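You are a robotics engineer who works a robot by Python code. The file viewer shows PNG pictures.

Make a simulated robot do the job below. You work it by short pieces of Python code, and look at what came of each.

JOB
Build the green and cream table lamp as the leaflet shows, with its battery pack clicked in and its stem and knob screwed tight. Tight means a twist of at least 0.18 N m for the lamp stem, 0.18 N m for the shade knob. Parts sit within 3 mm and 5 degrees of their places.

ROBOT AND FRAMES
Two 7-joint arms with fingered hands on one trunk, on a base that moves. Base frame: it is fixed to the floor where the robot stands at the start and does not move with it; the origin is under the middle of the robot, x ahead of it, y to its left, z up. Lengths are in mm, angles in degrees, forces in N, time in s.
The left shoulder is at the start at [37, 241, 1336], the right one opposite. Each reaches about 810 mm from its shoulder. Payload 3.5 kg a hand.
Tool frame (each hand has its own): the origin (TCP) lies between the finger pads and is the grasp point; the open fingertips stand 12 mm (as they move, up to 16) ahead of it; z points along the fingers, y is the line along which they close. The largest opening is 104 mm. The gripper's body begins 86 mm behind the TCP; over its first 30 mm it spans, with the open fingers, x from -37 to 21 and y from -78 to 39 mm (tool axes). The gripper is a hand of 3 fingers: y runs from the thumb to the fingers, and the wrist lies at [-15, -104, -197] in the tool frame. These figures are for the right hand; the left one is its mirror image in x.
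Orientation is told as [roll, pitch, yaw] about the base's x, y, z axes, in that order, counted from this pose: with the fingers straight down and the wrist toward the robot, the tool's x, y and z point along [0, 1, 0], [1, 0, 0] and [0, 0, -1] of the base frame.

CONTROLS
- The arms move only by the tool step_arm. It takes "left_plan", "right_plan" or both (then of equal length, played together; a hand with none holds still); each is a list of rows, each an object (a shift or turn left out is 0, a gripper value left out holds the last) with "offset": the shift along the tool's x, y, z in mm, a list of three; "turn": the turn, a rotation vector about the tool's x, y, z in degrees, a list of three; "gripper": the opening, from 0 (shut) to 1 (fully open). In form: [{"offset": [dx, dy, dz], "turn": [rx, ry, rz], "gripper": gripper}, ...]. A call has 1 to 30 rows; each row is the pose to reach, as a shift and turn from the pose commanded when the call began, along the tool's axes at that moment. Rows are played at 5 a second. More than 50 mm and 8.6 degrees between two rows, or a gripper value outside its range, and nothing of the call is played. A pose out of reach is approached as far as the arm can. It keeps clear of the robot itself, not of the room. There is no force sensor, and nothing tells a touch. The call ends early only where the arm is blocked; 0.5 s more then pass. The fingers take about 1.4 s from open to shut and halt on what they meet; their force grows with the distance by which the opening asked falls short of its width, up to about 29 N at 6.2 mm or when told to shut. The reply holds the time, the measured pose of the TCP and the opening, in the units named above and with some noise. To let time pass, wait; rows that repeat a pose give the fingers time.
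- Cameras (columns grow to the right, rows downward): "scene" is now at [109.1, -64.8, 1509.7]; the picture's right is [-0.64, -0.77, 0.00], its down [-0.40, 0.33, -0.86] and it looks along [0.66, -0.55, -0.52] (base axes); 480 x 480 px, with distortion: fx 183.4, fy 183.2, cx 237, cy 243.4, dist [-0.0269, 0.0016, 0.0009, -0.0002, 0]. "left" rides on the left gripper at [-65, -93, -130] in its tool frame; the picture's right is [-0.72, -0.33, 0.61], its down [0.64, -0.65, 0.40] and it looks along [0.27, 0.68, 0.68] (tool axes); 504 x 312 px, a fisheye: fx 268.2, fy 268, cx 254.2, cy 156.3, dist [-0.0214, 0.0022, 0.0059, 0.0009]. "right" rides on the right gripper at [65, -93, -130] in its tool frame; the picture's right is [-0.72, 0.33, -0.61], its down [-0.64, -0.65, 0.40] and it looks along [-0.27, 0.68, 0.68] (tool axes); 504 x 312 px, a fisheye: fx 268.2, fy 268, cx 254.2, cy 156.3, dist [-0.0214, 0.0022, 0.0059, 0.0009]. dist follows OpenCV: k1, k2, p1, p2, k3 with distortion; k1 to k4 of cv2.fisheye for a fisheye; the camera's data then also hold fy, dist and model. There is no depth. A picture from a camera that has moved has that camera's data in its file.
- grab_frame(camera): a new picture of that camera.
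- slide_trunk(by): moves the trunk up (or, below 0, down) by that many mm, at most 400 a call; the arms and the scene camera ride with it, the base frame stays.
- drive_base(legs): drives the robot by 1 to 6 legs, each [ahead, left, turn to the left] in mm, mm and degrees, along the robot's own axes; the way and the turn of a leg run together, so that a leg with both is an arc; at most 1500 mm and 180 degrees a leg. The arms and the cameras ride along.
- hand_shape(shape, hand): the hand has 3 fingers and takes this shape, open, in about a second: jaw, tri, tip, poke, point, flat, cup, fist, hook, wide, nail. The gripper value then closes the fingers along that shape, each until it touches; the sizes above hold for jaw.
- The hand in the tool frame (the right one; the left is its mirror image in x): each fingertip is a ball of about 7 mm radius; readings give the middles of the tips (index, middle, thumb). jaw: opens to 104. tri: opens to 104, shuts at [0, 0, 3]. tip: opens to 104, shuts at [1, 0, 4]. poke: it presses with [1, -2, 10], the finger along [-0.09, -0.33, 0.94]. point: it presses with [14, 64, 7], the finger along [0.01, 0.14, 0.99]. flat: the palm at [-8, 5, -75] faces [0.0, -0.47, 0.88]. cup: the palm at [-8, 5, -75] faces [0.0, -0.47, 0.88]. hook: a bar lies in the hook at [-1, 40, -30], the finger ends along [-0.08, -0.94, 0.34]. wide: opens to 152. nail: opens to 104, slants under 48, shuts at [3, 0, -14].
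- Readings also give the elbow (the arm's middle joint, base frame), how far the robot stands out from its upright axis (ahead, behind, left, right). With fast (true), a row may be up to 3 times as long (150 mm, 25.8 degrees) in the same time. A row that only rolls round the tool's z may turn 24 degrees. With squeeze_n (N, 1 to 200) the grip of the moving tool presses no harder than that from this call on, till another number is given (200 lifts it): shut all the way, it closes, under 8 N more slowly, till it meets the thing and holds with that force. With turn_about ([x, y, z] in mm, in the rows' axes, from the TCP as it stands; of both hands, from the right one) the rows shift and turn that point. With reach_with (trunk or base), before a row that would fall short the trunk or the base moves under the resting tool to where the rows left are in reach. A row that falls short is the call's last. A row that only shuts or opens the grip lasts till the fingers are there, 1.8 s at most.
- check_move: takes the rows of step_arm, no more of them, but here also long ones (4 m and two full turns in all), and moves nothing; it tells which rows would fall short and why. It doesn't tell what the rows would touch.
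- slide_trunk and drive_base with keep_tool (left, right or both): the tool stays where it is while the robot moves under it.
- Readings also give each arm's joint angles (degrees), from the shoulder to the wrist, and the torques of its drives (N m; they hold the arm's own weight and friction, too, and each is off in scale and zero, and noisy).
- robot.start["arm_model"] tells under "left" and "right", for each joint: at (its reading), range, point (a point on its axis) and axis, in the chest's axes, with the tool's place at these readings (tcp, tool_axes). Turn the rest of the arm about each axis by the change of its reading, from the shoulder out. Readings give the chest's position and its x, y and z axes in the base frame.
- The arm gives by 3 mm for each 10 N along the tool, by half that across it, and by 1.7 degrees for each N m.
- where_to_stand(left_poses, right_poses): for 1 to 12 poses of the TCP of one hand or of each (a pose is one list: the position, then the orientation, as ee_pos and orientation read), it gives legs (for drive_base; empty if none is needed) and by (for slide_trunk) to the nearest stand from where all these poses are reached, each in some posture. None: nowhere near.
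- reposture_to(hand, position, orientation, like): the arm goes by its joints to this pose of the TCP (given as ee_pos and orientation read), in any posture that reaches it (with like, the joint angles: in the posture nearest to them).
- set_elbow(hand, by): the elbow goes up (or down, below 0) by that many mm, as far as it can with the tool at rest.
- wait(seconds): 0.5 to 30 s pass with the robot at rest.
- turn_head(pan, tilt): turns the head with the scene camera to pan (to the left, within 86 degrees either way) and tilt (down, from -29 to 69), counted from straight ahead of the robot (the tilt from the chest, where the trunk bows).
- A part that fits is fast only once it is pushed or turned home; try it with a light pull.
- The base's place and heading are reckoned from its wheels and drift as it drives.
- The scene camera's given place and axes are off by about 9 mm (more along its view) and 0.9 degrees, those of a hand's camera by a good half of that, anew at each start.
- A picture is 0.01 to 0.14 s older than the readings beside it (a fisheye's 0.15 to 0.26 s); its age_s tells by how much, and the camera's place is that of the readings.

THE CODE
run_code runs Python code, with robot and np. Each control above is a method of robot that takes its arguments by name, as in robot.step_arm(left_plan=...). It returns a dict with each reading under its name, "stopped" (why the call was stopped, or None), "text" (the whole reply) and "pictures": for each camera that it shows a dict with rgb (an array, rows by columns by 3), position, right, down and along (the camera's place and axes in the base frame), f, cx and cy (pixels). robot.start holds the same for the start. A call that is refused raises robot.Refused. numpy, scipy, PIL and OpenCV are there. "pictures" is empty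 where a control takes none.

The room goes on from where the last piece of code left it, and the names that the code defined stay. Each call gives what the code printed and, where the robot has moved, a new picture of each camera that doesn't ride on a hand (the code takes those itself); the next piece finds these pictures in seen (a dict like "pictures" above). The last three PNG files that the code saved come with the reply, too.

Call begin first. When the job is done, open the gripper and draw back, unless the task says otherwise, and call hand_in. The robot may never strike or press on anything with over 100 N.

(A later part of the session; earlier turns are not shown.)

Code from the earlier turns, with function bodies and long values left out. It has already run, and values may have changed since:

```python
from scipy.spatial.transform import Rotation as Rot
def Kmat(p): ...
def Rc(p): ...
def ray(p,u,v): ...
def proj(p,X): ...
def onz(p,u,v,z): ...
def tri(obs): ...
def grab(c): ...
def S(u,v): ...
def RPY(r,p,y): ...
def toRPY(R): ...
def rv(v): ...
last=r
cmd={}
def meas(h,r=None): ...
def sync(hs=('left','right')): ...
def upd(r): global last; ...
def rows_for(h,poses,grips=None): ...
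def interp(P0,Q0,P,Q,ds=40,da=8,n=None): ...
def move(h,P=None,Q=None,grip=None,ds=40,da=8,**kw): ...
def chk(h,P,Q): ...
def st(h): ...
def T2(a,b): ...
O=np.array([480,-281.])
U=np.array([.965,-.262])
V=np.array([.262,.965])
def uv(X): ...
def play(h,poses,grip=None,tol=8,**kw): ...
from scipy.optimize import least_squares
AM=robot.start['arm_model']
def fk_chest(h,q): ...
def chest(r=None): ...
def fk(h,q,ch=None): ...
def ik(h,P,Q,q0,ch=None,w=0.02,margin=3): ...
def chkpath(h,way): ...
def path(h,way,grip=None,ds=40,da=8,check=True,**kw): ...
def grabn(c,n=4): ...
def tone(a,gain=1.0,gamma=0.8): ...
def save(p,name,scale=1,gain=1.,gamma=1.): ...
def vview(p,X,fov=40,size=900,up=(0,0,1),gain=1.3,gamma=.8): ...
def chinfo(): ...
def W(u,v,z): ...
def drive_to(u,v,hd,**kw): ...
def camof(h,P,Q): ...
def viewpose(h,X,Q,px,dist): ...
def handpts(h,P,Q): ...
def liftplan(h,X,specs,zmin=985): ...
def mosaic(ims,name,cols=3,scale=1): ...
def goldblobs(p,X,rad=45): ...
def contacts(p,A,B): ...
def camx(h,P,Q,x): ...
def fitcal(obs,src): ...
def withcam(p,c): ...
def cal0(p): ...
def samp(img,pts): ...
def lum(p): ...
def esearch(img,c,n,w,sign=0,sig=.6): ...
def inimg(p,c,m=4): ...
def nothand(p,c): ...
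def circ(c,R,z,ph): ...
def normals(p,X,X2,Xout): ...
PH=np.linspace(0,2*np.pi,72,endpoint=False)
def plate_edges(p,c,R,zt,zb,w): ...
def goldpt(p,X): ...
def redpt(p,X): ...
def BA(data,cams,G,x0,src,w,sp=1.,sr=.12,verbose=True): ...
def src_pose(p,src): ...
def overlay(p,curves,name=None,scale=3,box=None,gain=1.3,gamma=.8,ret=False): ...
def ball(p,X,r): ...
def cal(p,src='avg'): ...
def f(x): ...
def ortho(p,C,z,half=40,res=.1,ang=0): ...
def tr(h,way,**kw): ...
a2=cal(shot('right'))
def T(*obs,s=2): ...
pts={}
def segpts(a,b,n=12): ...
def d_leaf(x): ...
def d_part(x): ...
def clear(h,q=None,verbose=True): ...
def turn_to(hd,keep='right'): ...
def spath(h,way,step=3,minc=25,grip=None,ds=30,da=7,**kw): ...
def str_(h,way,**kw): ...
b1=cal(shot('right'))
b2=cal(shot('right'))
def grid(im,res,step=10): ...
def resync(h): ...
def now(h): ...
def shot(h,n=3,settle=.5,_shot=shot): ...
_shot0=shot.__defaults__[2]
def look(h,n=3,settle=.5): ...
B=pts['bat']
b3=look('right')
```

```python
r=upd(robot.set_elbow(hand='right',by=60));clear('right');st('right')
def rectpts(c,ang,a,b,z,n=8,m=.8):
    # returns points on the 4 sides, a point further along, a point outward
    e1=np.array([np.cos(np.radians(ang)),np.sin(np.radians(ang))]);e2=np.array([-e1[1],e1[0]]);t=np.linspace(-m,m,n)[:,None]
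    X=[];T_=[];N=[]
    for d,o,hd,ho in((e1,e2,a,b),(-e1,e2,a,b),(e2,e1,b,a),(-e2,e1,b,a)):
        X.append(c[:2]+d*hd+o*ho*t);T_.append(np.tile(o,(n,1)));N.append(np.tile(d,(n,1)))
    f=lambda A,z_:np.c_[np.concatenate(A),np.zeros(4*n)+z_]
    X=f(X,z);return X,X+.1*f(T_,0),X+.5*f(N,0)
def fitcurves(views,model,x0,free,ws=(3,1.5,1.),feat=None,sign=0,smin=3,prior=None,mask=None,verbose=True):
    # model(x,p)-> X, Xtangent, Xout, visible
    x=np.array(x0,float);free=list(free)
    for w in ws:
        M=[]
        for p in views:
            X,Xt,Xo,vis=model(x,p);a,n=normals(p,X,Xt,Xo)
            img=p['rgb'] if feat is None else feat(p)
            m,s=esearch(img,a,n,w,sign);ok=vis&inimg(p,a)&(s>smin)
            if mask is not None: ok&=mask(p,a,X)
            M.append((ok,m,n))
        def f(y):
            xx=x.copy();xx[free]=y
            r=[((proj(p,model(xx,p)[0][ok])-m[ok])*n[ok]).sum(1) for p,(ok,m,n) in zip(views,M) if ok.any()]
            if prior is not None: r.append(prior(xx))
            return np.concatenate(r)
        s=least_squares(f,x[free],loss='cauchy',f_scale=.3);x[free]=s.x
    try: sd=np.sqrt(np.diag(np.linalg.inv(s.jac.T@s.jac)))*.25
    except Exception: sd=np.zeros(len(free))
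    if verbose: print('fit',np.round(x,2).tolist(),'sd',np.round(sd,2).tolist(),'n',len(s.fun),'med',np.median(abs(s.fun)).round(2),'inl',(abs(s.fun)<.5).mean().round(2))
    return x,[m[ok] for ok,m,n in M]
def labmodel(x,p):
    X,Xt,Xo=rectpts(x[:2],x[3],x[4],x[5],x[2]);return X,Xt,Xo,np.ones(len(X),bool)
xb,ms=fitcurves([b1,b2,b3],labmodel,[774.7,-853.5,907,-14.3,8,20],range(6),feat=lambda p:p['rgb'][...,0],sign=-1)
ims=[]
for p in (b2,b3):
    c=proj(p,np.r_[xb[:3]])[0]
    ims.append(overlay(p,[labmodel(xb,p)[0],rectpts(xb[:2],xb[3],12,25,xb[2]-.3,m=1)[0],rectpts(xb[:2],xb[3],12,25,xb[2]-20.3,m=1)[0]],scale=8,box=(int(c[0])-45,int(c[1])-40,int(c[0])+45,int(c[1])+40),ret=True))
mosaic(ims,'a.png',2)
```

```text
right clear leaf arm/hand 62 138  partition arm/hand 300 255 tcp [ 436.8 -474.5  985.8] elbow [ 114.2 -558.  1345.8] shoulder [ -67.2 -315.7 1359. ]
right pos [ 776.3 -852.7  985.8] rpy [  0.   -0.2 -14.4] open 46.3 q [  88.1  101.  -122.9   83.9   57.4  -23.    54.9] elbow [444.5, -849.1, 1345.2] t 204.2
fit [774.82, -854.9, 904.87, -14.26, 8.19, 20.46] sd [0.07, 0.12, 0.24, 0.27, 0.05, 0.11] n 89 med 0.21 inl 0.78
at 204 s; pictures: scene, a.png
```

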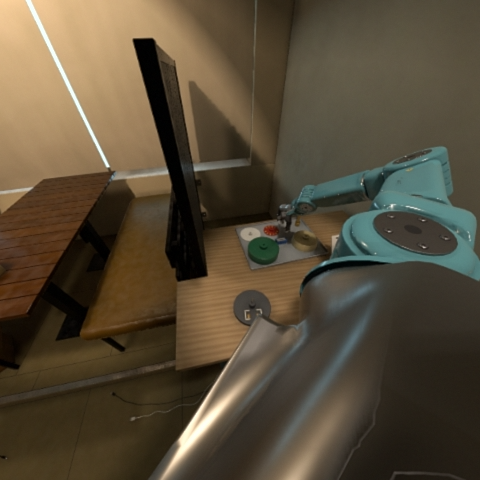

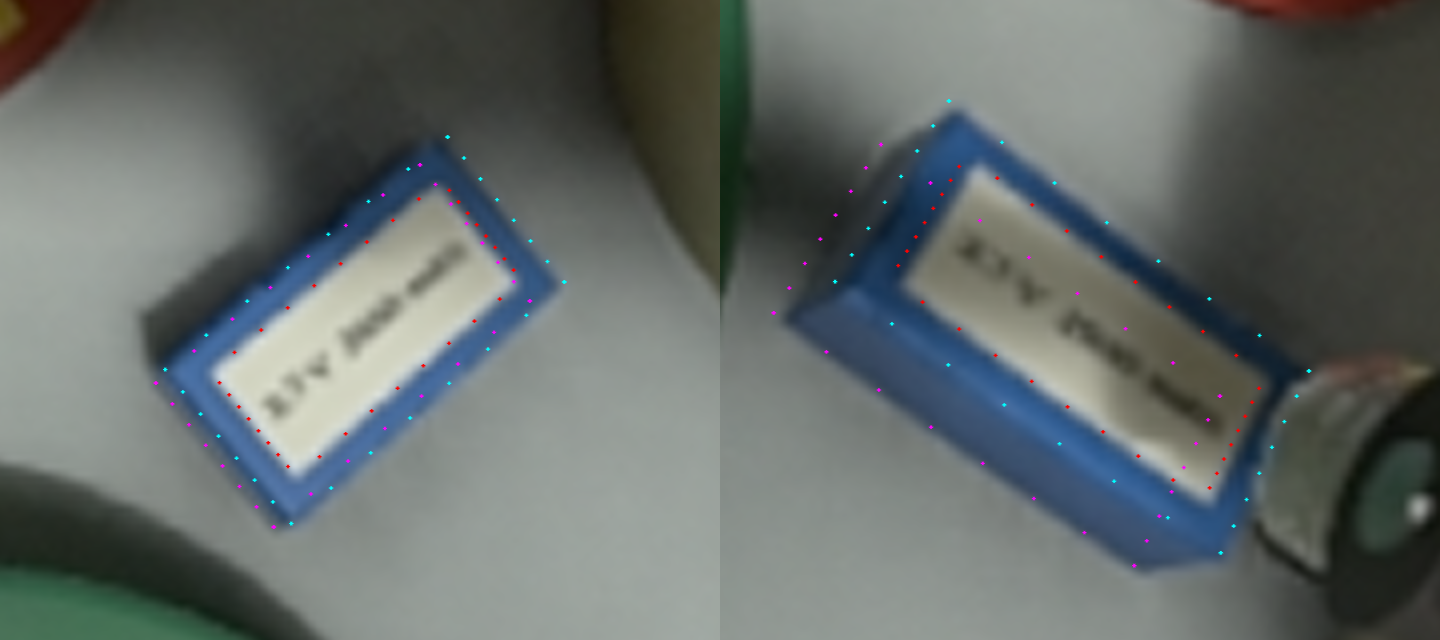

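```python
def nullsweep(h,P,Q,q0=None,ch=None,n=10,stepa=8):
    q0=np.array(last[h+'_joint angles']) if q0 is None else q0
    q,e=ik(h,P,Q,q0,ch);out=[(0,q,e)]
    rg=np.array(AM[h]['range'])
    for sg in(1,-1):
        qq=q.copy()
        for k in range(1,n+1):
            J=fk(h,qq,ch)[2];ax=J[5]-J[1];ax/=np.linalg.norm(ax);E=J[1]+rv(ax*sg*stepa)@(J[3]-J[1])
            def f(y):
                p,R,JJ=fk(h,y,ch);return np.r_[p-P,3*Rot.from_matrix(Q.T@R).as_rotvec(degrees=True),.1*(JJ[3]-E)]
            s=least_squares(f,np.clip(qq,rg[:,0]+.01,rg[:,1]-.01),bounds=(rg[:,0],rg[:,1]),max_nfev=30);qq=s.x
            out.append((sg*k*stepa,qq.copy(),np.linalg.norm(s.fun[:6])))
    return sorted(out,key=lambda t:t[0])
Pg=np.array([774.8,-855,902]);
for a,q,e in nullsweep('right',Pg,RPY(0,0,-14.3),n=5,stepa=12):
    print(a,q,round(e,1),uv(fk('right',q)[2][3]),round(clear('right',q,False)))
```

```text
-60 [  84.5   83.5 -147.    70.2   -6.5   -8.   139.1] 0.4 [ 171.1 -500.2 1328.5] 42
-48 [  84.5   83.5 -147.    70.2   -6.5   -8.   139.1] 0.4 [ 171.1 -500.2 1328.5] 42
-36 [  84.5   83.5 -147.    70.2   -6.5   -8.   139.1] 0.4 [ 171.1 -500.2 1328.5] 42
-24 [  84.5   83.5 -147.    70.2   -6.5   -8.   139.1] 0.4 [ 171.1 -500.2 1328.5] 42
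-12 [  84.6   83.6 -147.    70.3   -6.4   -8.1  138.9] 0.2 [ 170.9 -500.5 1328.7] 41
0 [  53.6   86.  -110.6   70.3   15.9   -8.4  111. ] 0.2 [ 161.1 -511.2 1321.1] 36
12 [-17.2  83.2 -30.2  70.4  41.3 -12.   75.5] 0.0 [ 142.6 -527.1 1303.7] 23
24 [-29.7  76.9  -7.8  70.4  50.9 -17.2  55.8] 0.0 [ 124.1 -537.9 1282.7] 8
36 [-30.7  70.3   3.1  70.4  53.3 -22.9  42.9] 0.0 [ 106.4 -543.  1259.1] -8
48 [-28.6  63.7  11.2  70.4  52.6 -28.6  33. ] 0.0 [  90.2 -542.3 1233.9] -24
60 [-25.1  57.3  18.2  70.4  50.3 -34.3  24.4] 0.0 [  76.4 -535.8 1208.2] -40
at 204 s; pictures: none, as the robot has not moved
```

```python
REF=dict(green=(379.9,-392.3,939.1),white=(516.2,-373.1,895.1),red=(520.7,-486.2,893.5),cream=(396.6,-605.4,927.2),plate=tuple(uv(np.array([544.5,-579.6,894.4]))),holder=tuple(uv(np.array([513.4,-565.8,895.3]))))
def setframe(obs):
    # obs: name -> measured base xy
    global O,U,V
    A=np.array([REF[k][:2] for k in obs]);Bm=np.array([obs[k][:2] for k in obs]);a=A-A.mean(0);b=Bm-Bm.mean(0)
    th=np.arctan2((a[:,0]*b[:,1]-a[:,1]*b[:,0]).sum(),(a*b).sum());U=np.array([np.cos(th),np.sin(th)]);V=np.array([-U[1],U[0]]);O=Bm.mean(0)-A.mean(0)[0]*U-A.mean(0)[1]*V
    print('frame',O,round(np.degrees(th),2),'res',[np.round(uv(np.r_[obs[k][:2],0])[:2]-REF[k][:2],1).tolist() for k in obs],'robot',uv(np.r_[last['robot x, y, heading'][:2],0])[:2])
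def px(p,u,v,z,s=2): return onz(p,u/s-.5+.5/s,v/s-.5+.5/s,z)
print(T((b1,123,541),(b3,123,364)),T((b1,71,324),(b3,284,172)),T((b1,227,316),(b2,104,353),(b3,448,310)))
setframe(dict(green=px(b3,123,364,939.1),white=px(b3,284,172,895.1),red=px(b3,448,310,893.5),cream=px(b2,415,393,927.2)))
clear('right')
c,C=chest()
for dz in(0,60,100,130):
    ch=(c+[0,0,dz]-C[:,0]*dz*.08,C);q,e=ik('right',Pg,RPY(0,0,-14.3),np.array(last['right_joint angles']),ch)
    J=fk('right',q,ch)[2];print(dz,q,round(e,1),uv(J[3]),round(min(map(d_leaf,np.r_[segpts(J[1],J[3],30),segpts(J[3],J[5],30)]))-60))
```

```text
(array([ 756.5, -744.1,  935. ]), [array([ 0.2, -0.3]), array([-0.6, -0. ])]) (array([ 896. , -756.7,  892.2]), [array([ 0.2, -0.1]), array([-0.2, -0.1])]) (array([ 868.7, -865.4,  897.1]), [array([-0.3,  0.2]), array([ 0.8, -0.6]), array([-0.4, -0.6])])
frame [ 479.1 -273.1] -13.63 res [[-0.0, -1.3], [0.5, 0.3], [0.3, 0.8], [-0.8, 0.2]] robot [-260.  -164.6]
right clear leaf arm/hand 55 127  partition arm/hand 317 272 tcp [ 426.4 -493.8  985.8] elbow [ 101.7 -568.4 1345.8] shoulder [ -73.1 -321.2 1359. ]
0 [  53.6   86.  -110.6   70.3   15.9   -8.4  111. ] 0.2 [ 149.8 -522.9 1321.1] 27
60 [ 16.9  73.4 -69.3  54.4  32.3  -5.3  86.4] 0.2 [ 139.7 -508.2 1313.3] 21
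100 [  37.7   62.3 -112.5   37.5   87.5    8.    53.8] 0.1 [ 155.2 -458.6 1319.6] 30
130 [ 25.8  48.4 -84.6  11.4  12.4  12.8 111.3] 4.4 [ 125.3 -420.9 1287.6] 17
at 204 s; pictures: none, as the robot has not moved
```

```python
def armclear(h,q,ch=None):
    J=fk(h,q,ch)[2];return min(map(d_leaf,np.r_[segpts(J[1],J[3],30),segpts(J[3],J[5],30)]))-60
for roll in(0,-15,15,20):
  Q=RPY(0,0,-14.3)@rv([0,roll,0])
  for dz in(0,50):
    ch=(c+[0,0,dz]-C[:,0]*dz*.08,C);q,e=ik('right',Pg,Q,np.array(last['right_joint angles']),ch)
    J=fk('right',q,ch)[2];print(roll,dz,toRPY(Q),q,round(e,1),'elbow',uv(J[3]),'wrist',uv(J[5]),round(armclear('right',q,ch)))
```

```text
0 0 [  0.    0.  -14.3] [  53.6   86.  -110.6   70.3   15.9   -8.4  111. ] 0.2 elbow [ 149.8 -522.9 1321.1] wrist [ 320.  -509.7 1099.3] 27
0 50 [  0.    0.  -14.3] [ 18.   75.8 -71.2  57.6  27.2  -6.1  93. ] 0.2 elbow [ 141.7 -512.4 1314.9] wrist [ 320.1 -509.8 1099.3] 22
-15 0 [-15.    0.  -14.3] [  70.    83.  -125.    76.    25.9  -28.1   94.5] 0.0 elbow [ 161.6 -509.1 1321.2] wrist [ 320.5 -458.3 1096.4] 33
-15 50 [-15.    0.  -14.3] [  52.4   73.9 -114.2   64.    20.8  -23.6  104.1] 0.0 elbow [ 169.3 -483.4 1330.6] wrist [ 320.5 -458.3 1096.4] 42
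15 0 [ 15.    0.  -14.3] [  64.1   82.1 -134.2   59.1   65.5   18.6   78.9] 0.0 elbow [ 158.2 -511.3 1312.2] wrist [ 319.2 -560.3 1088.5] 23
15 50 [ 15.    0.  -14.3] [  44.5   70.1 -125.7   42.8   71.    25.5   83.6] 0.1 elbow [ 161.2 -481.4 1305.7] wrist [ 319.2 -560.3 1088.5] 23
20 0 [ 20.    0.  -14.3] [  58.6   79.8 -133.8   53.7   64.7   27.2   86.5] 0.0 elbow [ 160.3 -505.7 1301.6] wrist [ 319.  -576.3 1082.1] 19
20 50 [ 20.    0.  -14.3] [  38.3   66.7 -124.7   34.    68.5   33.8   93.7] 0.1 elbow [ 154.8 -476.4 1285.6] wrist [ 319.  -576.2 1082.1] 12
at 204 s; pictures: none, as the robot has not moved
```

```python
upd(robot.slide_trunk(by=40,keep_tool='right'));sync();resync('right')
Qg=RPY(-15,0,-14.3);Bc=np.array([774.8,-855,897.]);g=np.array([-1.5,0,4])
spath('right',[(Bc+[0,0,55]-Qg@g,Qg)],minc=15)
upd(robot.wait(seconds=.5));resync('right')
spath('right',[(Bc+[0,0,20]-Qg@g,Qg)],minc=15,ds=15,step=1)
p=look('right');st('right');print(p['pose'][0]-cmd['right'][0])
xb2,_=fitcurves([p],labmodel,xb,[0,1,3],feat=lambda p:p['rgb'][...,0],sign=-1,mask=lambda p,a,X:(X[:,1]>-868))
overlay(p,[labmodel(xb2,p)[0]],'a.png',2)
```

```text
right clear leaf arm/hand 62 128  partition arm/hand 264 239 tcp [ 424.9 -492.6  956. ] elbow [ 155.8 -516.9 1368.1] shoulder [ -76.6 -324.6 1396.4]
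right clear leaf arm/hand 51 121  partition arm/hand 265 240 tcp [ 424.3 -493.4  918.6] elbow [ 169.4 -494.9 1345.4] shoulder [ -76.8 -325.6 1395.1]
right pos [ 774.7 -852.7  922.2] rpy [-15.    0.5 -14.4] open 46.3 q [  68.2   78.2 -128.3   71.4   25.   -25.9  100. ] elbow [529.5, -792.3, 1345.8] t 210.5
[-1.   0.  -0.1]
fit [773.28, -856.31, 904.87, -14.16, 8.19, 20.46] sd [0.07, 0.07, 0.43] n 21 med 0.06 inl 1.0
at 210 s; pictures: scene, a.png
```

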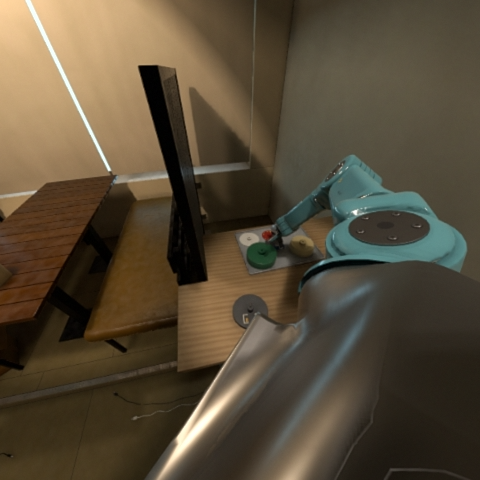

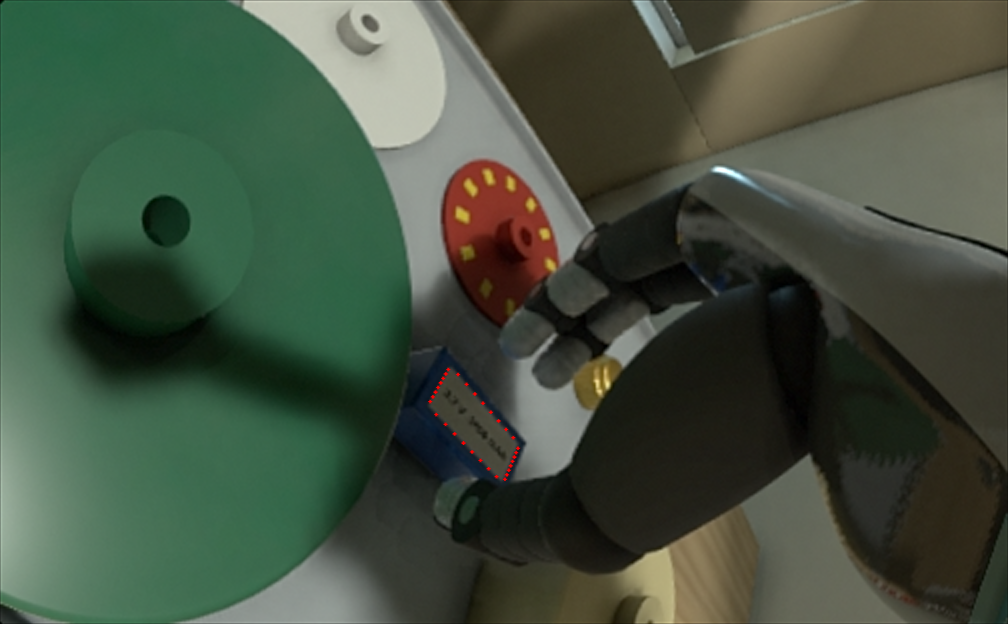

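```python
def rel(h,d,Q=None,**kw):
    P,Q0=cmd[h];return move(h,P+np.array(d,float),Q0 if Q is None else Q,**kw)
def grip(h,val,**kw):
    r=upd(robot.step_arm(**{h+'_plan':[{'gripper':float(val)}]},**kw));print(h,'opening',r[h+'_opening'],r[h+'_fingertips'])
Bc=np.array([773.6,-856.2,897.])
tgt=Bc-Qg@g
rel('right',tgt-p['pose'][0],ds=8);clear('right')
grip('right',0,squeeze_n=15)
p=look('right');save(p,'a.png',2,1.4,.8);print(p['tips'],p['open'])
spath('right',[(cmd['right'][0]+[0,0,70],Qg)],minc=15,ds=15)
p=look('right');save(p,'b.png',2,1.4,.8);print(p['tips'],p['open'])
```

```text
right clear leaf arm/hand 43 119  partition arm/hand 268 243 tcp [ 424.2 -496.6  900.1] elbow [ 173.5 -483.5 1331.4] shoulder [ -77.2 -325.6 1395. ]
right opening 19.2 [[5.7, 16.3, 3.8], [-10.9, 15.5, 4.5], [0.0, -18.6, 3.2]]
[[  5.7  16.3   3.8]
 [-10.9  15.5   4.5]
 [  0.3 -18.4   2.9]] 18.8
right clear leaf arm/hand 65 128  partition arm/hand 265 240 tcp [ 423.3 -493.9  970.4] elbow [ 144.4 -529.2 1370.5] shoulder [ -77.3 -324.2 1395.4]
[[  5.7  16.3   3.8]
 [-10.9  15.5   4.5]
 [  0.3 -18.4   2.9]] 18.8
at 217 s; pictures: scene, a.png, b.png
```

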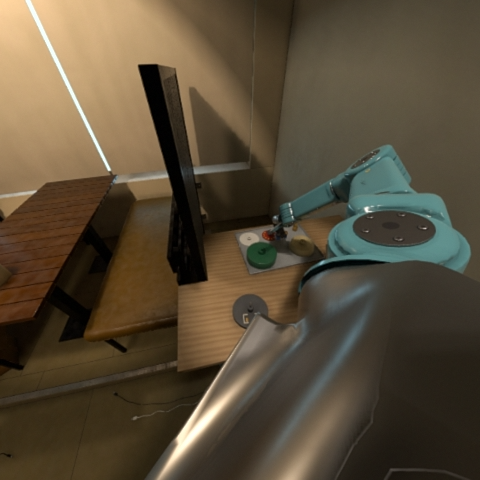

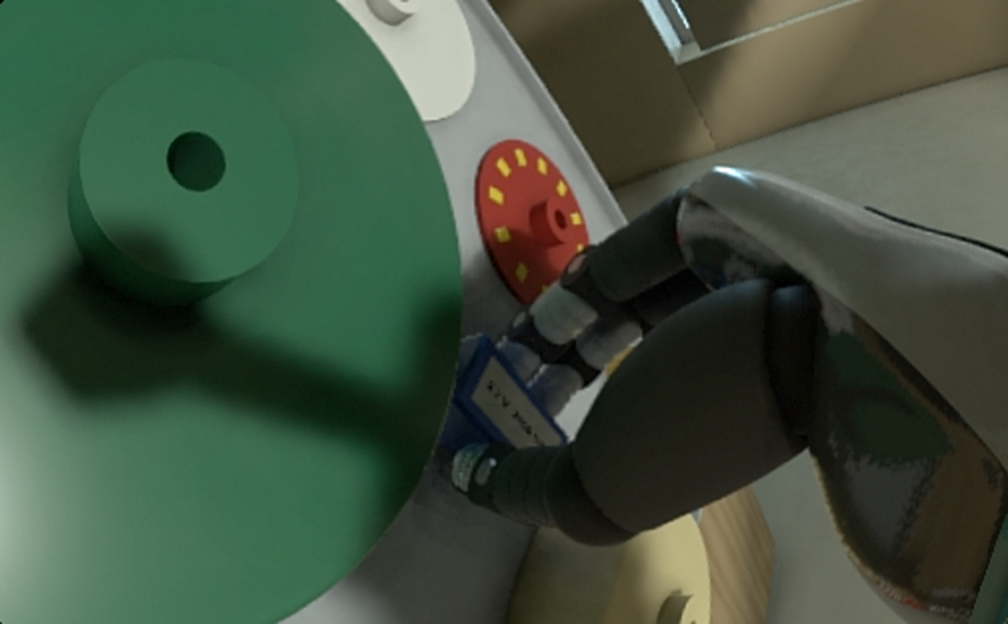

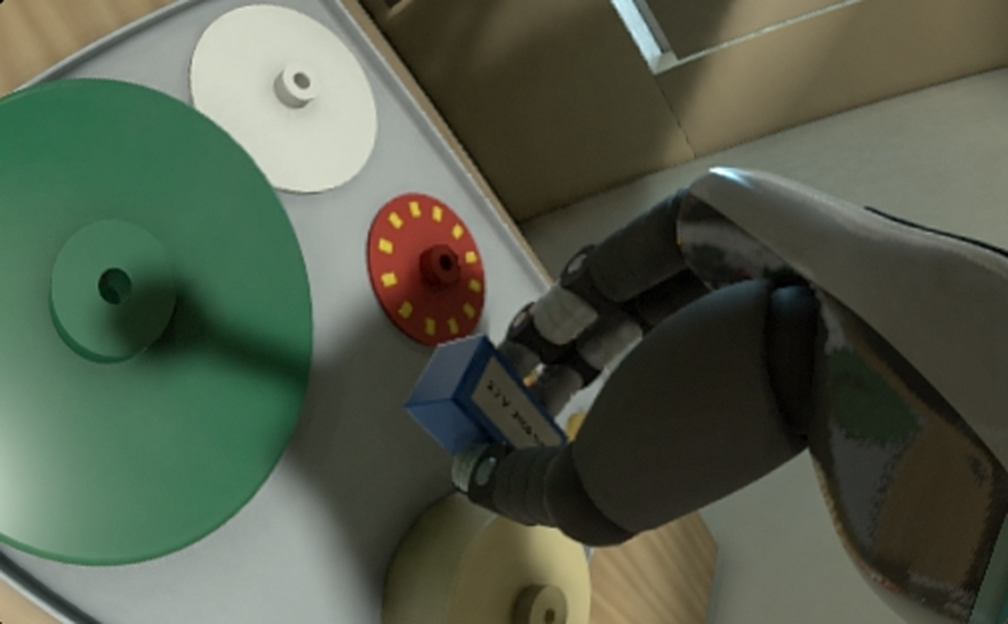

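```python
b4=p
Zgrasp=tgt[2]
spath('right',[(W(420,-470,1100),RPY(-15,0,-30)),(W(310,-420,1170),RPY(-15,0,-45))],minc=15)
turn_to(0);clear('right');clear('left')
turn_to(-30);clear('right');clear('left');st('right');chinfo()
upd(robot.turn_head(pan=-10,tilt=50))
pl=look('left');save(pl,'a.png',2,1.2,.8)
```

```text
right clear leaf arm/hand 179 121  partition arm/hand 154 134 tcp [ 312.2 -417.4 1169.6] elbow [  99.3 -570.  1398.9] shoulder [ -76.4 -323.2 1395.6]
base at [-257.1 -162.8] -1.0
right clear leaf arm/hand 172 113  partition arm/hand 162 142 tcp [ 307.4 -425.9 1169.4] elbow [  72.7 -562.9 1384.2] shoulder [-178.3 -393.6 1394.9]
left clear leaf arm/hand 643 578  partition arm/hand 305 194 tcp [  73.3  113.7 1237.2] elbow [-147.8  338.7 1334.3] shoulder [-284.9   75.5 1394.9]
base at [-257.1 -167.9] -30.1
right clear leaf arm/hand 189 114  partition arm/hand 161 141 tcp [ 309.2 -424.8 1169.3] elbow [  -2.8 -473.9 1377.9] shoulder [-297.3 -404.8 1395.4]
left clear leaf arm/hand 495 387  partition arm/hand 183 55 tcp [ 168.1  -81.5 1236.4] elbow [  82.4  222.3 1334.1] shoulder [-164.3   57.5 1395.4]
right pos [ 678.4 -757.1 1169.2] rpy [-15.    0.4 -46. ] open 18.1 q [ 88.2   2.6 -90.6  53.4  48.7 -85.8  64.6] elbow [365.1, -732.5, 1380.6] t 230.0
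chest rel [   6.8    1.8 1395.9] tilt 1.455469330015066 travel [-491.0, 264.0] stands [672.0, 240.0, 539.0, 299.0]
at 232 s; pictures: scene, a.png
```

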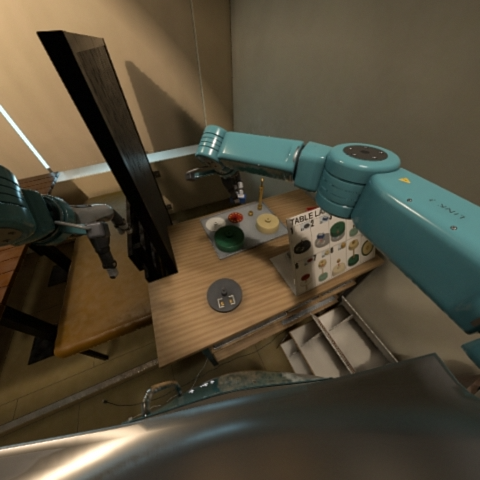

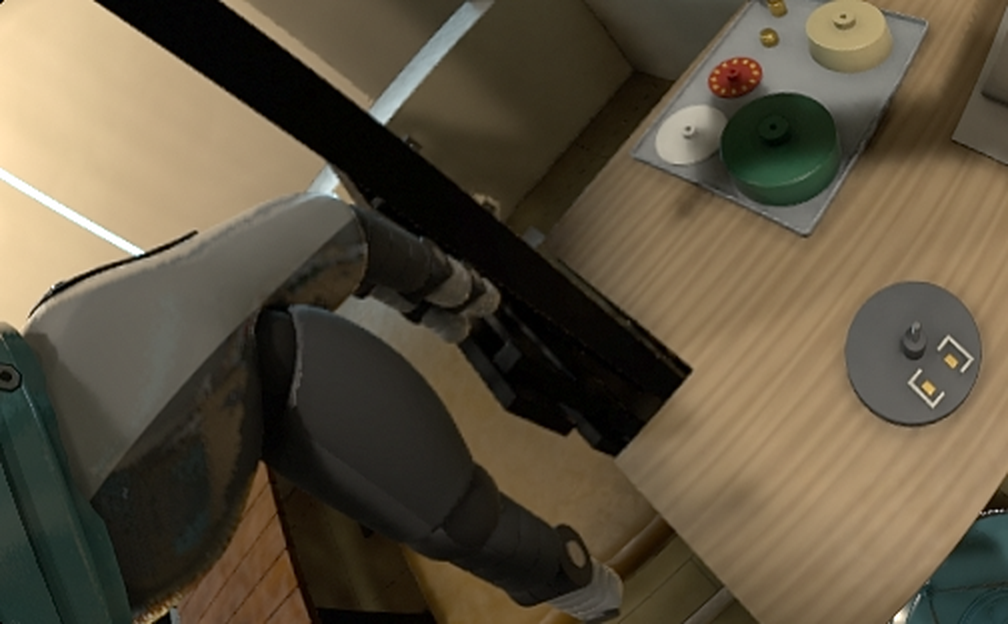

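```python
def cylsil(p,c,R,zt,zb,ph=PH):
    facing=((p['position'][:2]-circ(c,R,0,ph)[:,:2])*np.c_[np.cos(ph),np.sin(ph)]).sum(1)>0
    z=np.where(facing,zb,zt);return circ(c,R,z,ph),circ(c,R,z,ph+.01),circ(c,R+1,z,ph),facing
def platemodel(x,p):
    X,Xt,Xo,fa=cylsil(p,x[:2],66.05,x[2],x[2]-12);return X,Xt,Xo,np.ones(len(X),bool)
def chroma(p):
    A=p['rgb'];return 300*(A[...,0]-A[...,2])/(A.sum(2)+10)
def fitplate(views,c0,w=10,mask=None,freez=True):
    mk=mask or (lambda p,a,X:nothand(p,a))
    x,_=fitcurves(views,platemodel,[c0[0],c0[1],894.4],[0,1],ws=(w,w/2,3),feat=chroma,sign=1,smin=5,mask=mk,verbose=False)
    x,ms=fitcurves(views,platemodel,x,[0,1,2] if freez else [0,1],ws=(1.5,1.),feat=lambda p:p['rgb'][...,0],sign=1,smin=4,mask=mk)
    return x
pc=px(pl,914,352,894.4);xp=fitplate([pl],pc,freez=False)
setframe(dict(green=px(pl,774,124,939.1),white=px(pl,689,130,895.1),red=px(pl,734,73,893.5),cream=px(pl,844,18,927.2),plate=xp))
upd(robot.slide_trunk(by=-50,keep_tool='both'));sync();resync('right');resync('left')
Qp=RPY(-15,0,0)
spath('right',[(W(200,-390,1080),RPY(-15,0,-20)),(W(100,-395,980),Qp),(W(100,-395,Zgrasp+12),Qp)])
p=look('right');save(p,'a.png',2,1.3,.8);st('right');print(p['pose'][0]-cmd['right'][0])
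```

```text
fit [545.57, -579.91, 894.4] sd [0.13, 0.1] n 72 med 0.14 inl 0.97
frame [ 481.1 -281.7] -15.23 res [[1.7, -2.9], [0.3, 1.0], [-1.9, 1.2], [-0.1, 0.4], [0.0, 0.4]] robot [-256.5 -167.3]
right clear leaf arm/hand 120 68  partition arm/hand 354 252 tcp [  99.2 -393.2  912. ] elbow [-108.7 -619.  1224.5] shoulder [-285.5 -405.5 1346.9]
right pos [ 474.5 -688.8  912.2] rpy [-15.1   0.   -0.2] open 17.7 q [  66.    37.6 -109.7  113.8   10.9  -65.2   70.2] elbow [214.1, -853.9, 1222.1] t 239.3
[-0.1  1.4 -0.1]
at 239 s; pictures: scene, a.png
```

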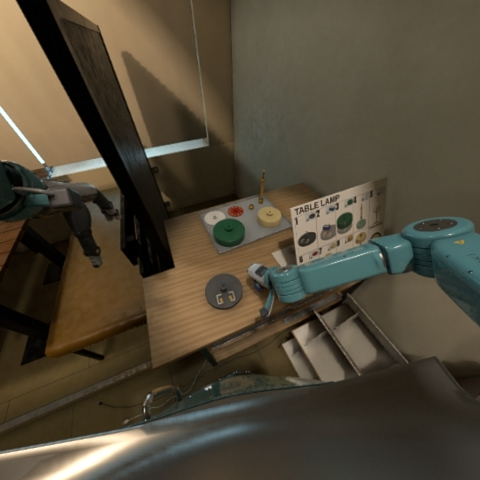

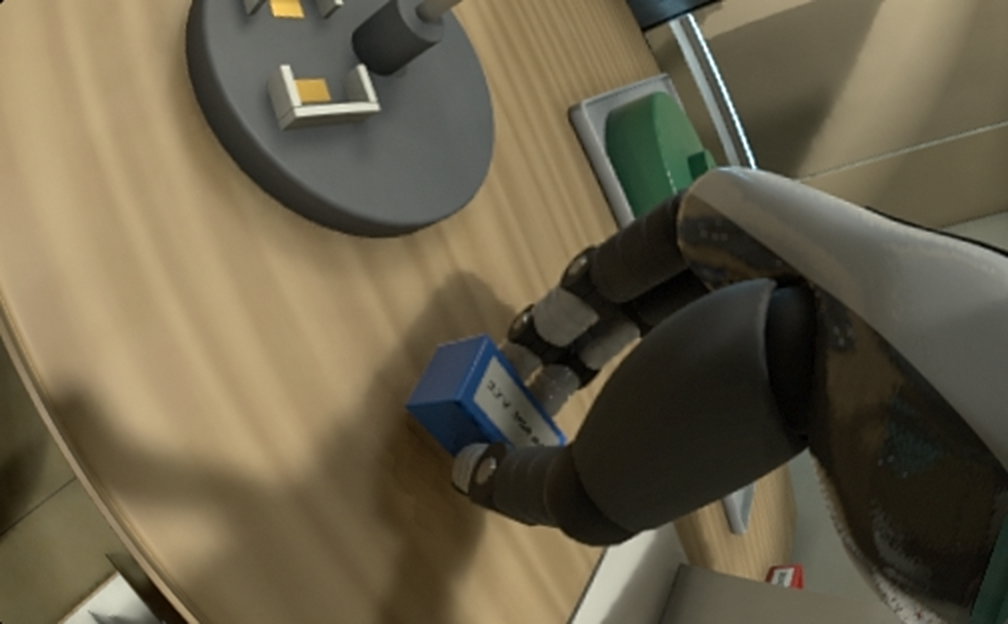

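```python
def jac(h,q):
    P,Q,_=fk(h,q);J=np.zeros((6,7))
    for i in range(7):
        d=np.array(q,float);d[i]+=.1;P2,Q2,_=fk(h,d);J[:3,i]=(P2-P)/1000/np.radians(.1);J[3:,i]=Rot.from_matrix(Q2@Q.T).as_rotvec()/np.radians(.1)
    return J
def taus(h,n=3):
    rs=[upd(robot.wait(seconds=.5)) for _ in range(n)];return np.mean([r[h+'_joint torques'] for r in rs],0)
def force(h,dt):
    # external force on the tool (base axes) from a torque change
    J=jac(h,np.array(last[h+'_joint angles']));w=1/np.array([.08,.06,.06,.06,.02,.02,.02])
    return -np.linalg.lstsq(J[:3].T*w[:,None],dt*w,rcond=None)[0]
rel('right',[0,0,-5]);t0=taus('right')
for k in range(6):
    rel('right',[0,0,-2 if k else -3]);t=taus('right',2);F=force('right',t-t0);print(cmd['right'][0][2].round(1),now('right')[0][2].round(1),np.round(t-t0,2).tolist(),F)
    if F[2]>3: break
p=look('right');save(p,'a.png',2,1.3,.8)
```

```text
904.5 904.0 [0.13, -0.11, -0.05, -0.03, -0.01, -0.0, 0.01] [-0.2 -0.   0.1]
902.5 901.8 [0.16, -0.02, -0.07, 0.01, -0.0, 0.01, -0.01] [ 0.  -0.  -0.1]
900.5 900.5 [0.1, -0.13, -0.0, 0.04, 0.0, -0.0, 0.0] [ 0.  -0.1 -0.2]
898.5 898.5 [0.07, -0.05, -0.03, 0.0, -0.01, 0.01, 0.01] [-0.1 -0.   0. ]
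896.5 897.2 [-1.18, -0.33, -0.84, -0.24, 0.29, 0.14, 0.02] [-0.4 -0.6  3.2]
at 250 s; pictures: scene, a.png
```

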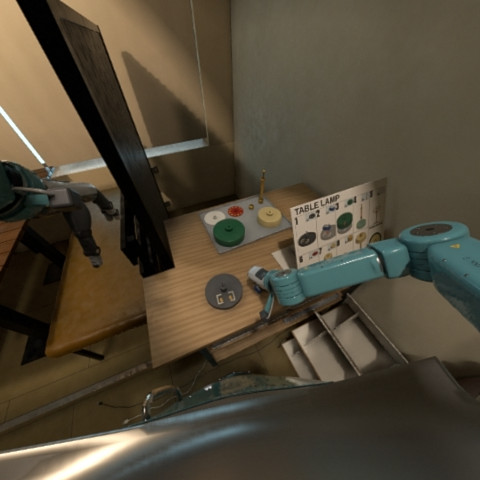

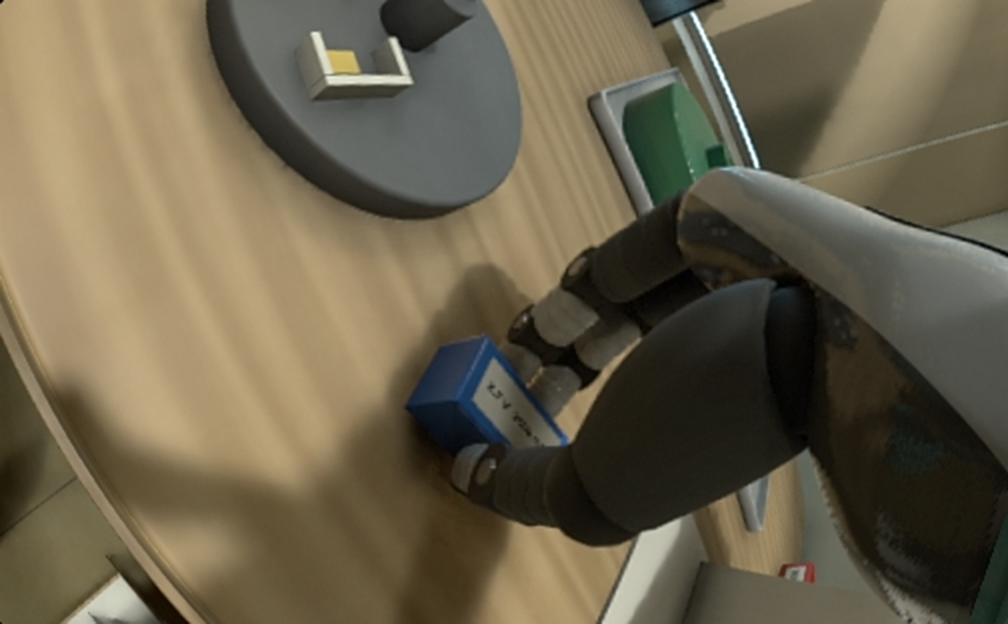

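```python
rel('right',[0,0,.7]);grip('right',.42)
rel('right',[0,0,45],ds=15)
Bx=W(100,-395,902.5)
spath('right',[(Bx+[0,0,70],RPY(0,0,-30))],grip=.68);c1=look('right')
spath('right',[(Bx+[0,0,50],RPY(0,0,-90))]);c2=look('right');st('right')
xb,_=fitcurves([c1,c2],labmodel,[Bx[0],Bx[1],902.6,0,8.15,20.4],[0,1,3],ws=(6,3,1.5),feat=lambda p:p['rgb'][...,0],sign=-1,smin=8)
xb,_=fitcurves([c1,c2],labmodel,xb,[0,1,2,3],ws=(1.5,1),feat=lambda p:p['rgb'][...,0],sign=-1,smin=8)
overlay(c1,[labmodel(xb,c1)[0]],'a.png',2);overlay(c2,[labmodel(xb,c2)[0]],'b.png',2)
```

```text
right opening 40.8 [[6.6, 28.8, 4.3], [-10.6, 28.4, 4.0], [-0.3, -29.8, 3.5]]
right clear leaf arm/hand 141 58  partition arm/hand 347 288 tcp [ 100.1 -394.5  971.7] elbow [-119.4 -630.5 1228.2] shoulder [-285.2 -405.2 1344.6]
right clear leaf arm/hand 135 24  partition arm/hand 287 241 tcp [  99.  -396.1  957.9] elbow [ -90.5 -573.3 1182.9] shoulder [-285.5 -407.  1344.4]
Traceback (most recent call last):
  File "code49", line 6, in <module>
    spath('right',[(Bx+[0,0,50],RPY(0,0,-90))]);c2=look('right');st('right')
    ~~~~~^^^^^^^^^^^^^^^^^^^^^^^^^^^^^^^^^^^^^^
  File "code37", line 14, in spath
    if c2<minc and c2<c: clear(h);raise RuntimeError('clearance low')
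                                  ^^^^^^^^^^^^^^^^^^^^^^^^^^^^^^^^^^^
RuntimeError: clearance low
at 259 s; pictures: scene
```

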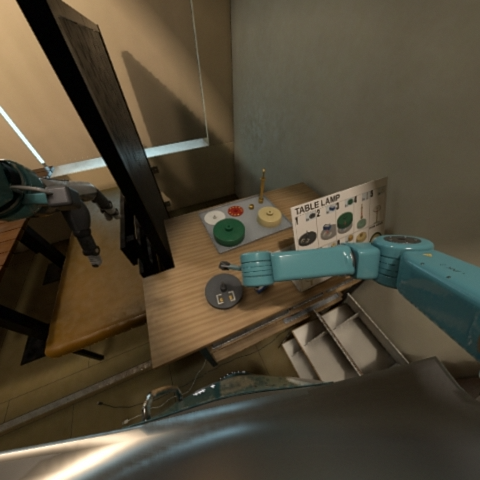

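```python
spath('right',[(Bx+[0,0,50],RPY(0,0,-90))],minc=10);c2=look('right');st('right')
xb,_=fitcurves([c1,c2],labmodel,[Bx[0],Bx[1],902.6,0,8.15,20.4],[0,1,3],ws=(6,3,1.5),feat=lambda p:p['rgb'][...,0],sign=-1,smin=8)
xb,_=fitcurves([c1,c2],labmodel,xb,[0,1,2,3],ws=(1.5,1),feat=lambda p:p['rgb'][...,0],sign=-1,smin=8)
overlay(c1,[labmodel(xb,c1)[0]],'a.png',2);overlay(c2,[labmodel(xb,c2)[0]],'b.png',2)
```

```text
right clear leaf arm/hand 125 16  partition arm/hand 250 214 tcp [  98.6 -396.5  953.1] elbow [ -72.1 -546.  1183.2] shoulder [-285.9 -406.9 1346.7]
right pos [ 473.1 -687.8  952.2] rpy [  0.1   0.  -89.8] open 74.5 q [  58.1   20.9  -88.3  102.4   32.3 -115.2  137.4] elbow [270.8, -790.0, 1183.0] t 261.7
fit [470.96, -688.73, 902.6, 0.51, 8.15, 20.4] sd [0.06, 0.07, 0.36] n 64 med 0.36 inl 0.55
fit [470.55, -689.39, 901.18, 0.36, 8.15, 20.4] sd [0.04, 0.09, 0.14, 0.21] n 64 med 0.09 inl 0.81
at 262 s; pictures: scene, a.png, b.png
```

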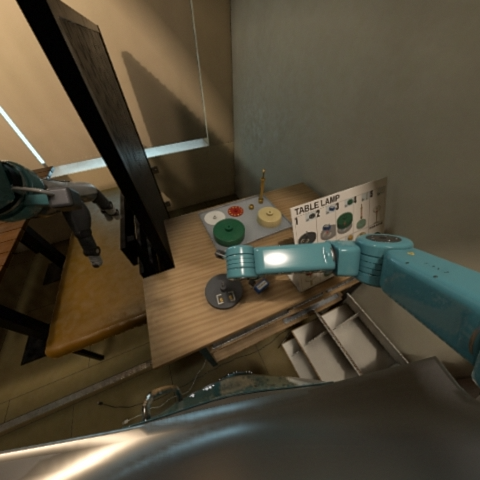

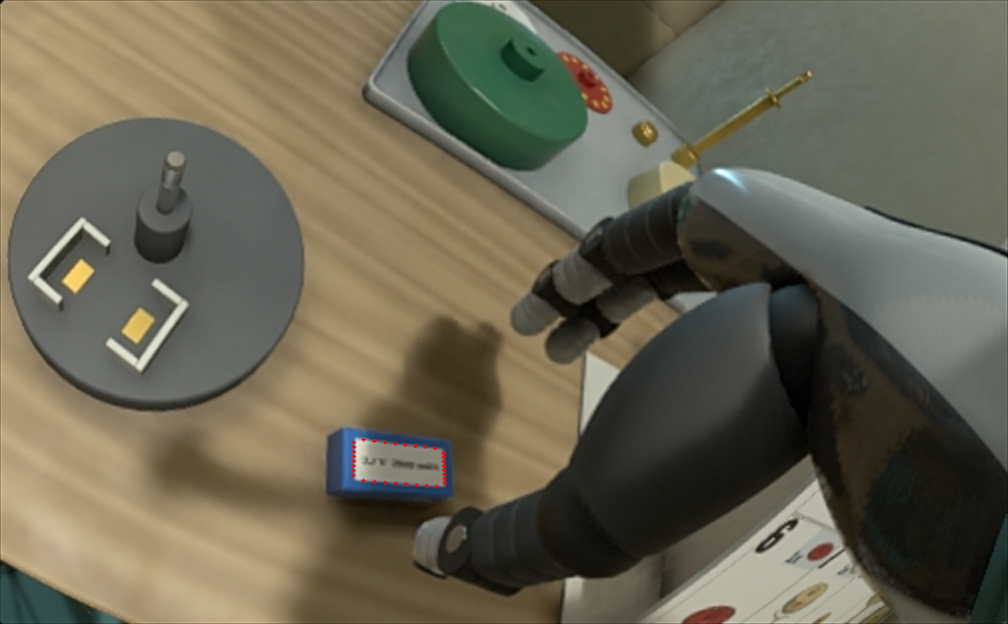

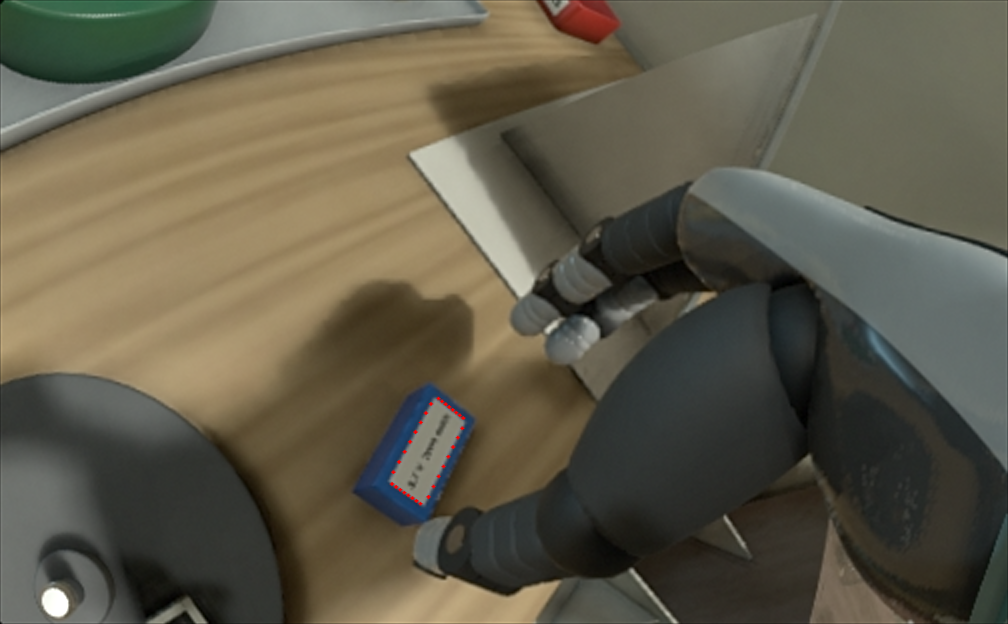

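```python
Qb=RPY(0,0,xb[3]-90);gb=np.array([-2.0,-0.7,4])
Pb=np.array([470.6,-689.3,897.5])-Qb@gb
Qh=RPY(0,0,-114);Ph=np.array([514.4,-566,910])-Qh@gb
print(chkpath('right',[(Pb,Qb),(Pb+[0,0,60],Qb),(Ph+[0,0,50],Qh),(Ph,Qh)]))
for a,q,e in nullsweep('right',Ph,Qh,n=3,stepa=15): print(a,q,round(e,1),uv(fk('right',q)[2][3]))
```

```text
every row is in reach
-45 [  82.   -18.7 -130.4   64.4   90.5  -88.9  170.9] 0.0 [   5.8 -360.5 1278. ]
-30 [  75.4  -14.3 -119.4   64.4   78.   -97.1  170.1] 0.0 [  -0.1 -378.2 1249.7]
-15 [  68.2  -11.2 -108.1   64.4   64.9 -105.   167.4] 0.0 [ -11.2 -389.2 1219.6]
0 [  60.6   -9.6  -96.6   64.4   50.9 -112.   162.8] 0.0 [ -26.9 -392.5 1189.7]
15 [  56.7   -9.3  -90.8   64.4   43.4 -115.   159.7] 0.3 [ -36.3 -391.3 1175.3]
30 [  56.6   -9.3  -90.7   64.4   43.2 -115.   159.6] 0.5 [ -36.6 -391.2 1175. ]
45 [  56.6   -9.3  -90.6   64.4   43.2 -115.   159.6] 0.6 [ -36.6 -391.2 1175. ]
at 262 s; pictures: scene
```

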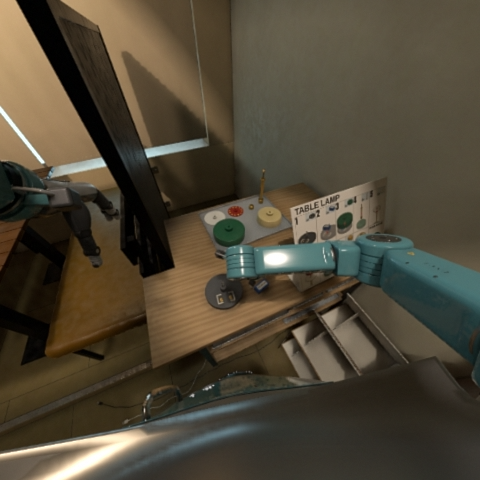

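```python
tr('left',[((170,-20,1290),(0,0,-25)),((175,40,1330),(0,0,-20))]);clear('left')
upd(robot.wait(seconds=.5));resync('right')
move('right',Pb+[0,0,20],Qb,ds=15);p=look('right');print(p['pose'][0]-cmd['right'][0],p['tips'])
x2,_=fitcurves([p],labmodel,[470.6,-689.3,902.2,.4,8.15,20.4],[0,1,3],ws=(3,1.5,1),feat=lambda p:p['rgb'][...,0],sign=-1,smin=8)
Pb=np.r_[x2[:2],897.5]-Qb@gb
rel('right',Pb-p['pose'][0],ds=8)
grip('right',0,squeeze_n=20)
p=look('right');save(p,'a.png',2,1.4,.8);print(p['tips'],p['open'],p['pose'][0])
rel('right',[0,0,65],ds=15)
p=look('right');save(p,'b.png',2,1.4,.8);print(p['tips'],p['open'])
```

```text
left clear leaf arm/hand 625 540  partition arm/hand 195 57 tcp [ 174.3   40.4 1329.4] elbow [  25.7  293.2 1369.6] shoulder [-164.    58.5 1343.1]
[ 0.  -0.1  0.3] [[  5.7  41.9   4.8]
 [-11.4  43.1   3.7]
 [ -0.7 -43.8   3.4]]
fit [471.2, -690.26, 902.2, 0.38, 8.15, 20.4] sd [0.05, 0.08, 0.26] n 32 med 0.12 inl 0.75
right opening 49.0 [[5.7, 23.8, 4.0], [-10.9, 25.4, 4.6], [0.3, -38.9, 3.4]]
[[  5.7  23.8   4. ]
 [-10.7  24.    3.5]
 [  1.  -35.1   2.9]] 42.3 [ 472.7 -690.5  900.6]
[[  5.8  23.    3.1]
 [-10.8  23.8   4.2]
 [  1.1 -35.9   2.7]] 40.1
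at 270 s; pictures: scene, a.png, b.png
```

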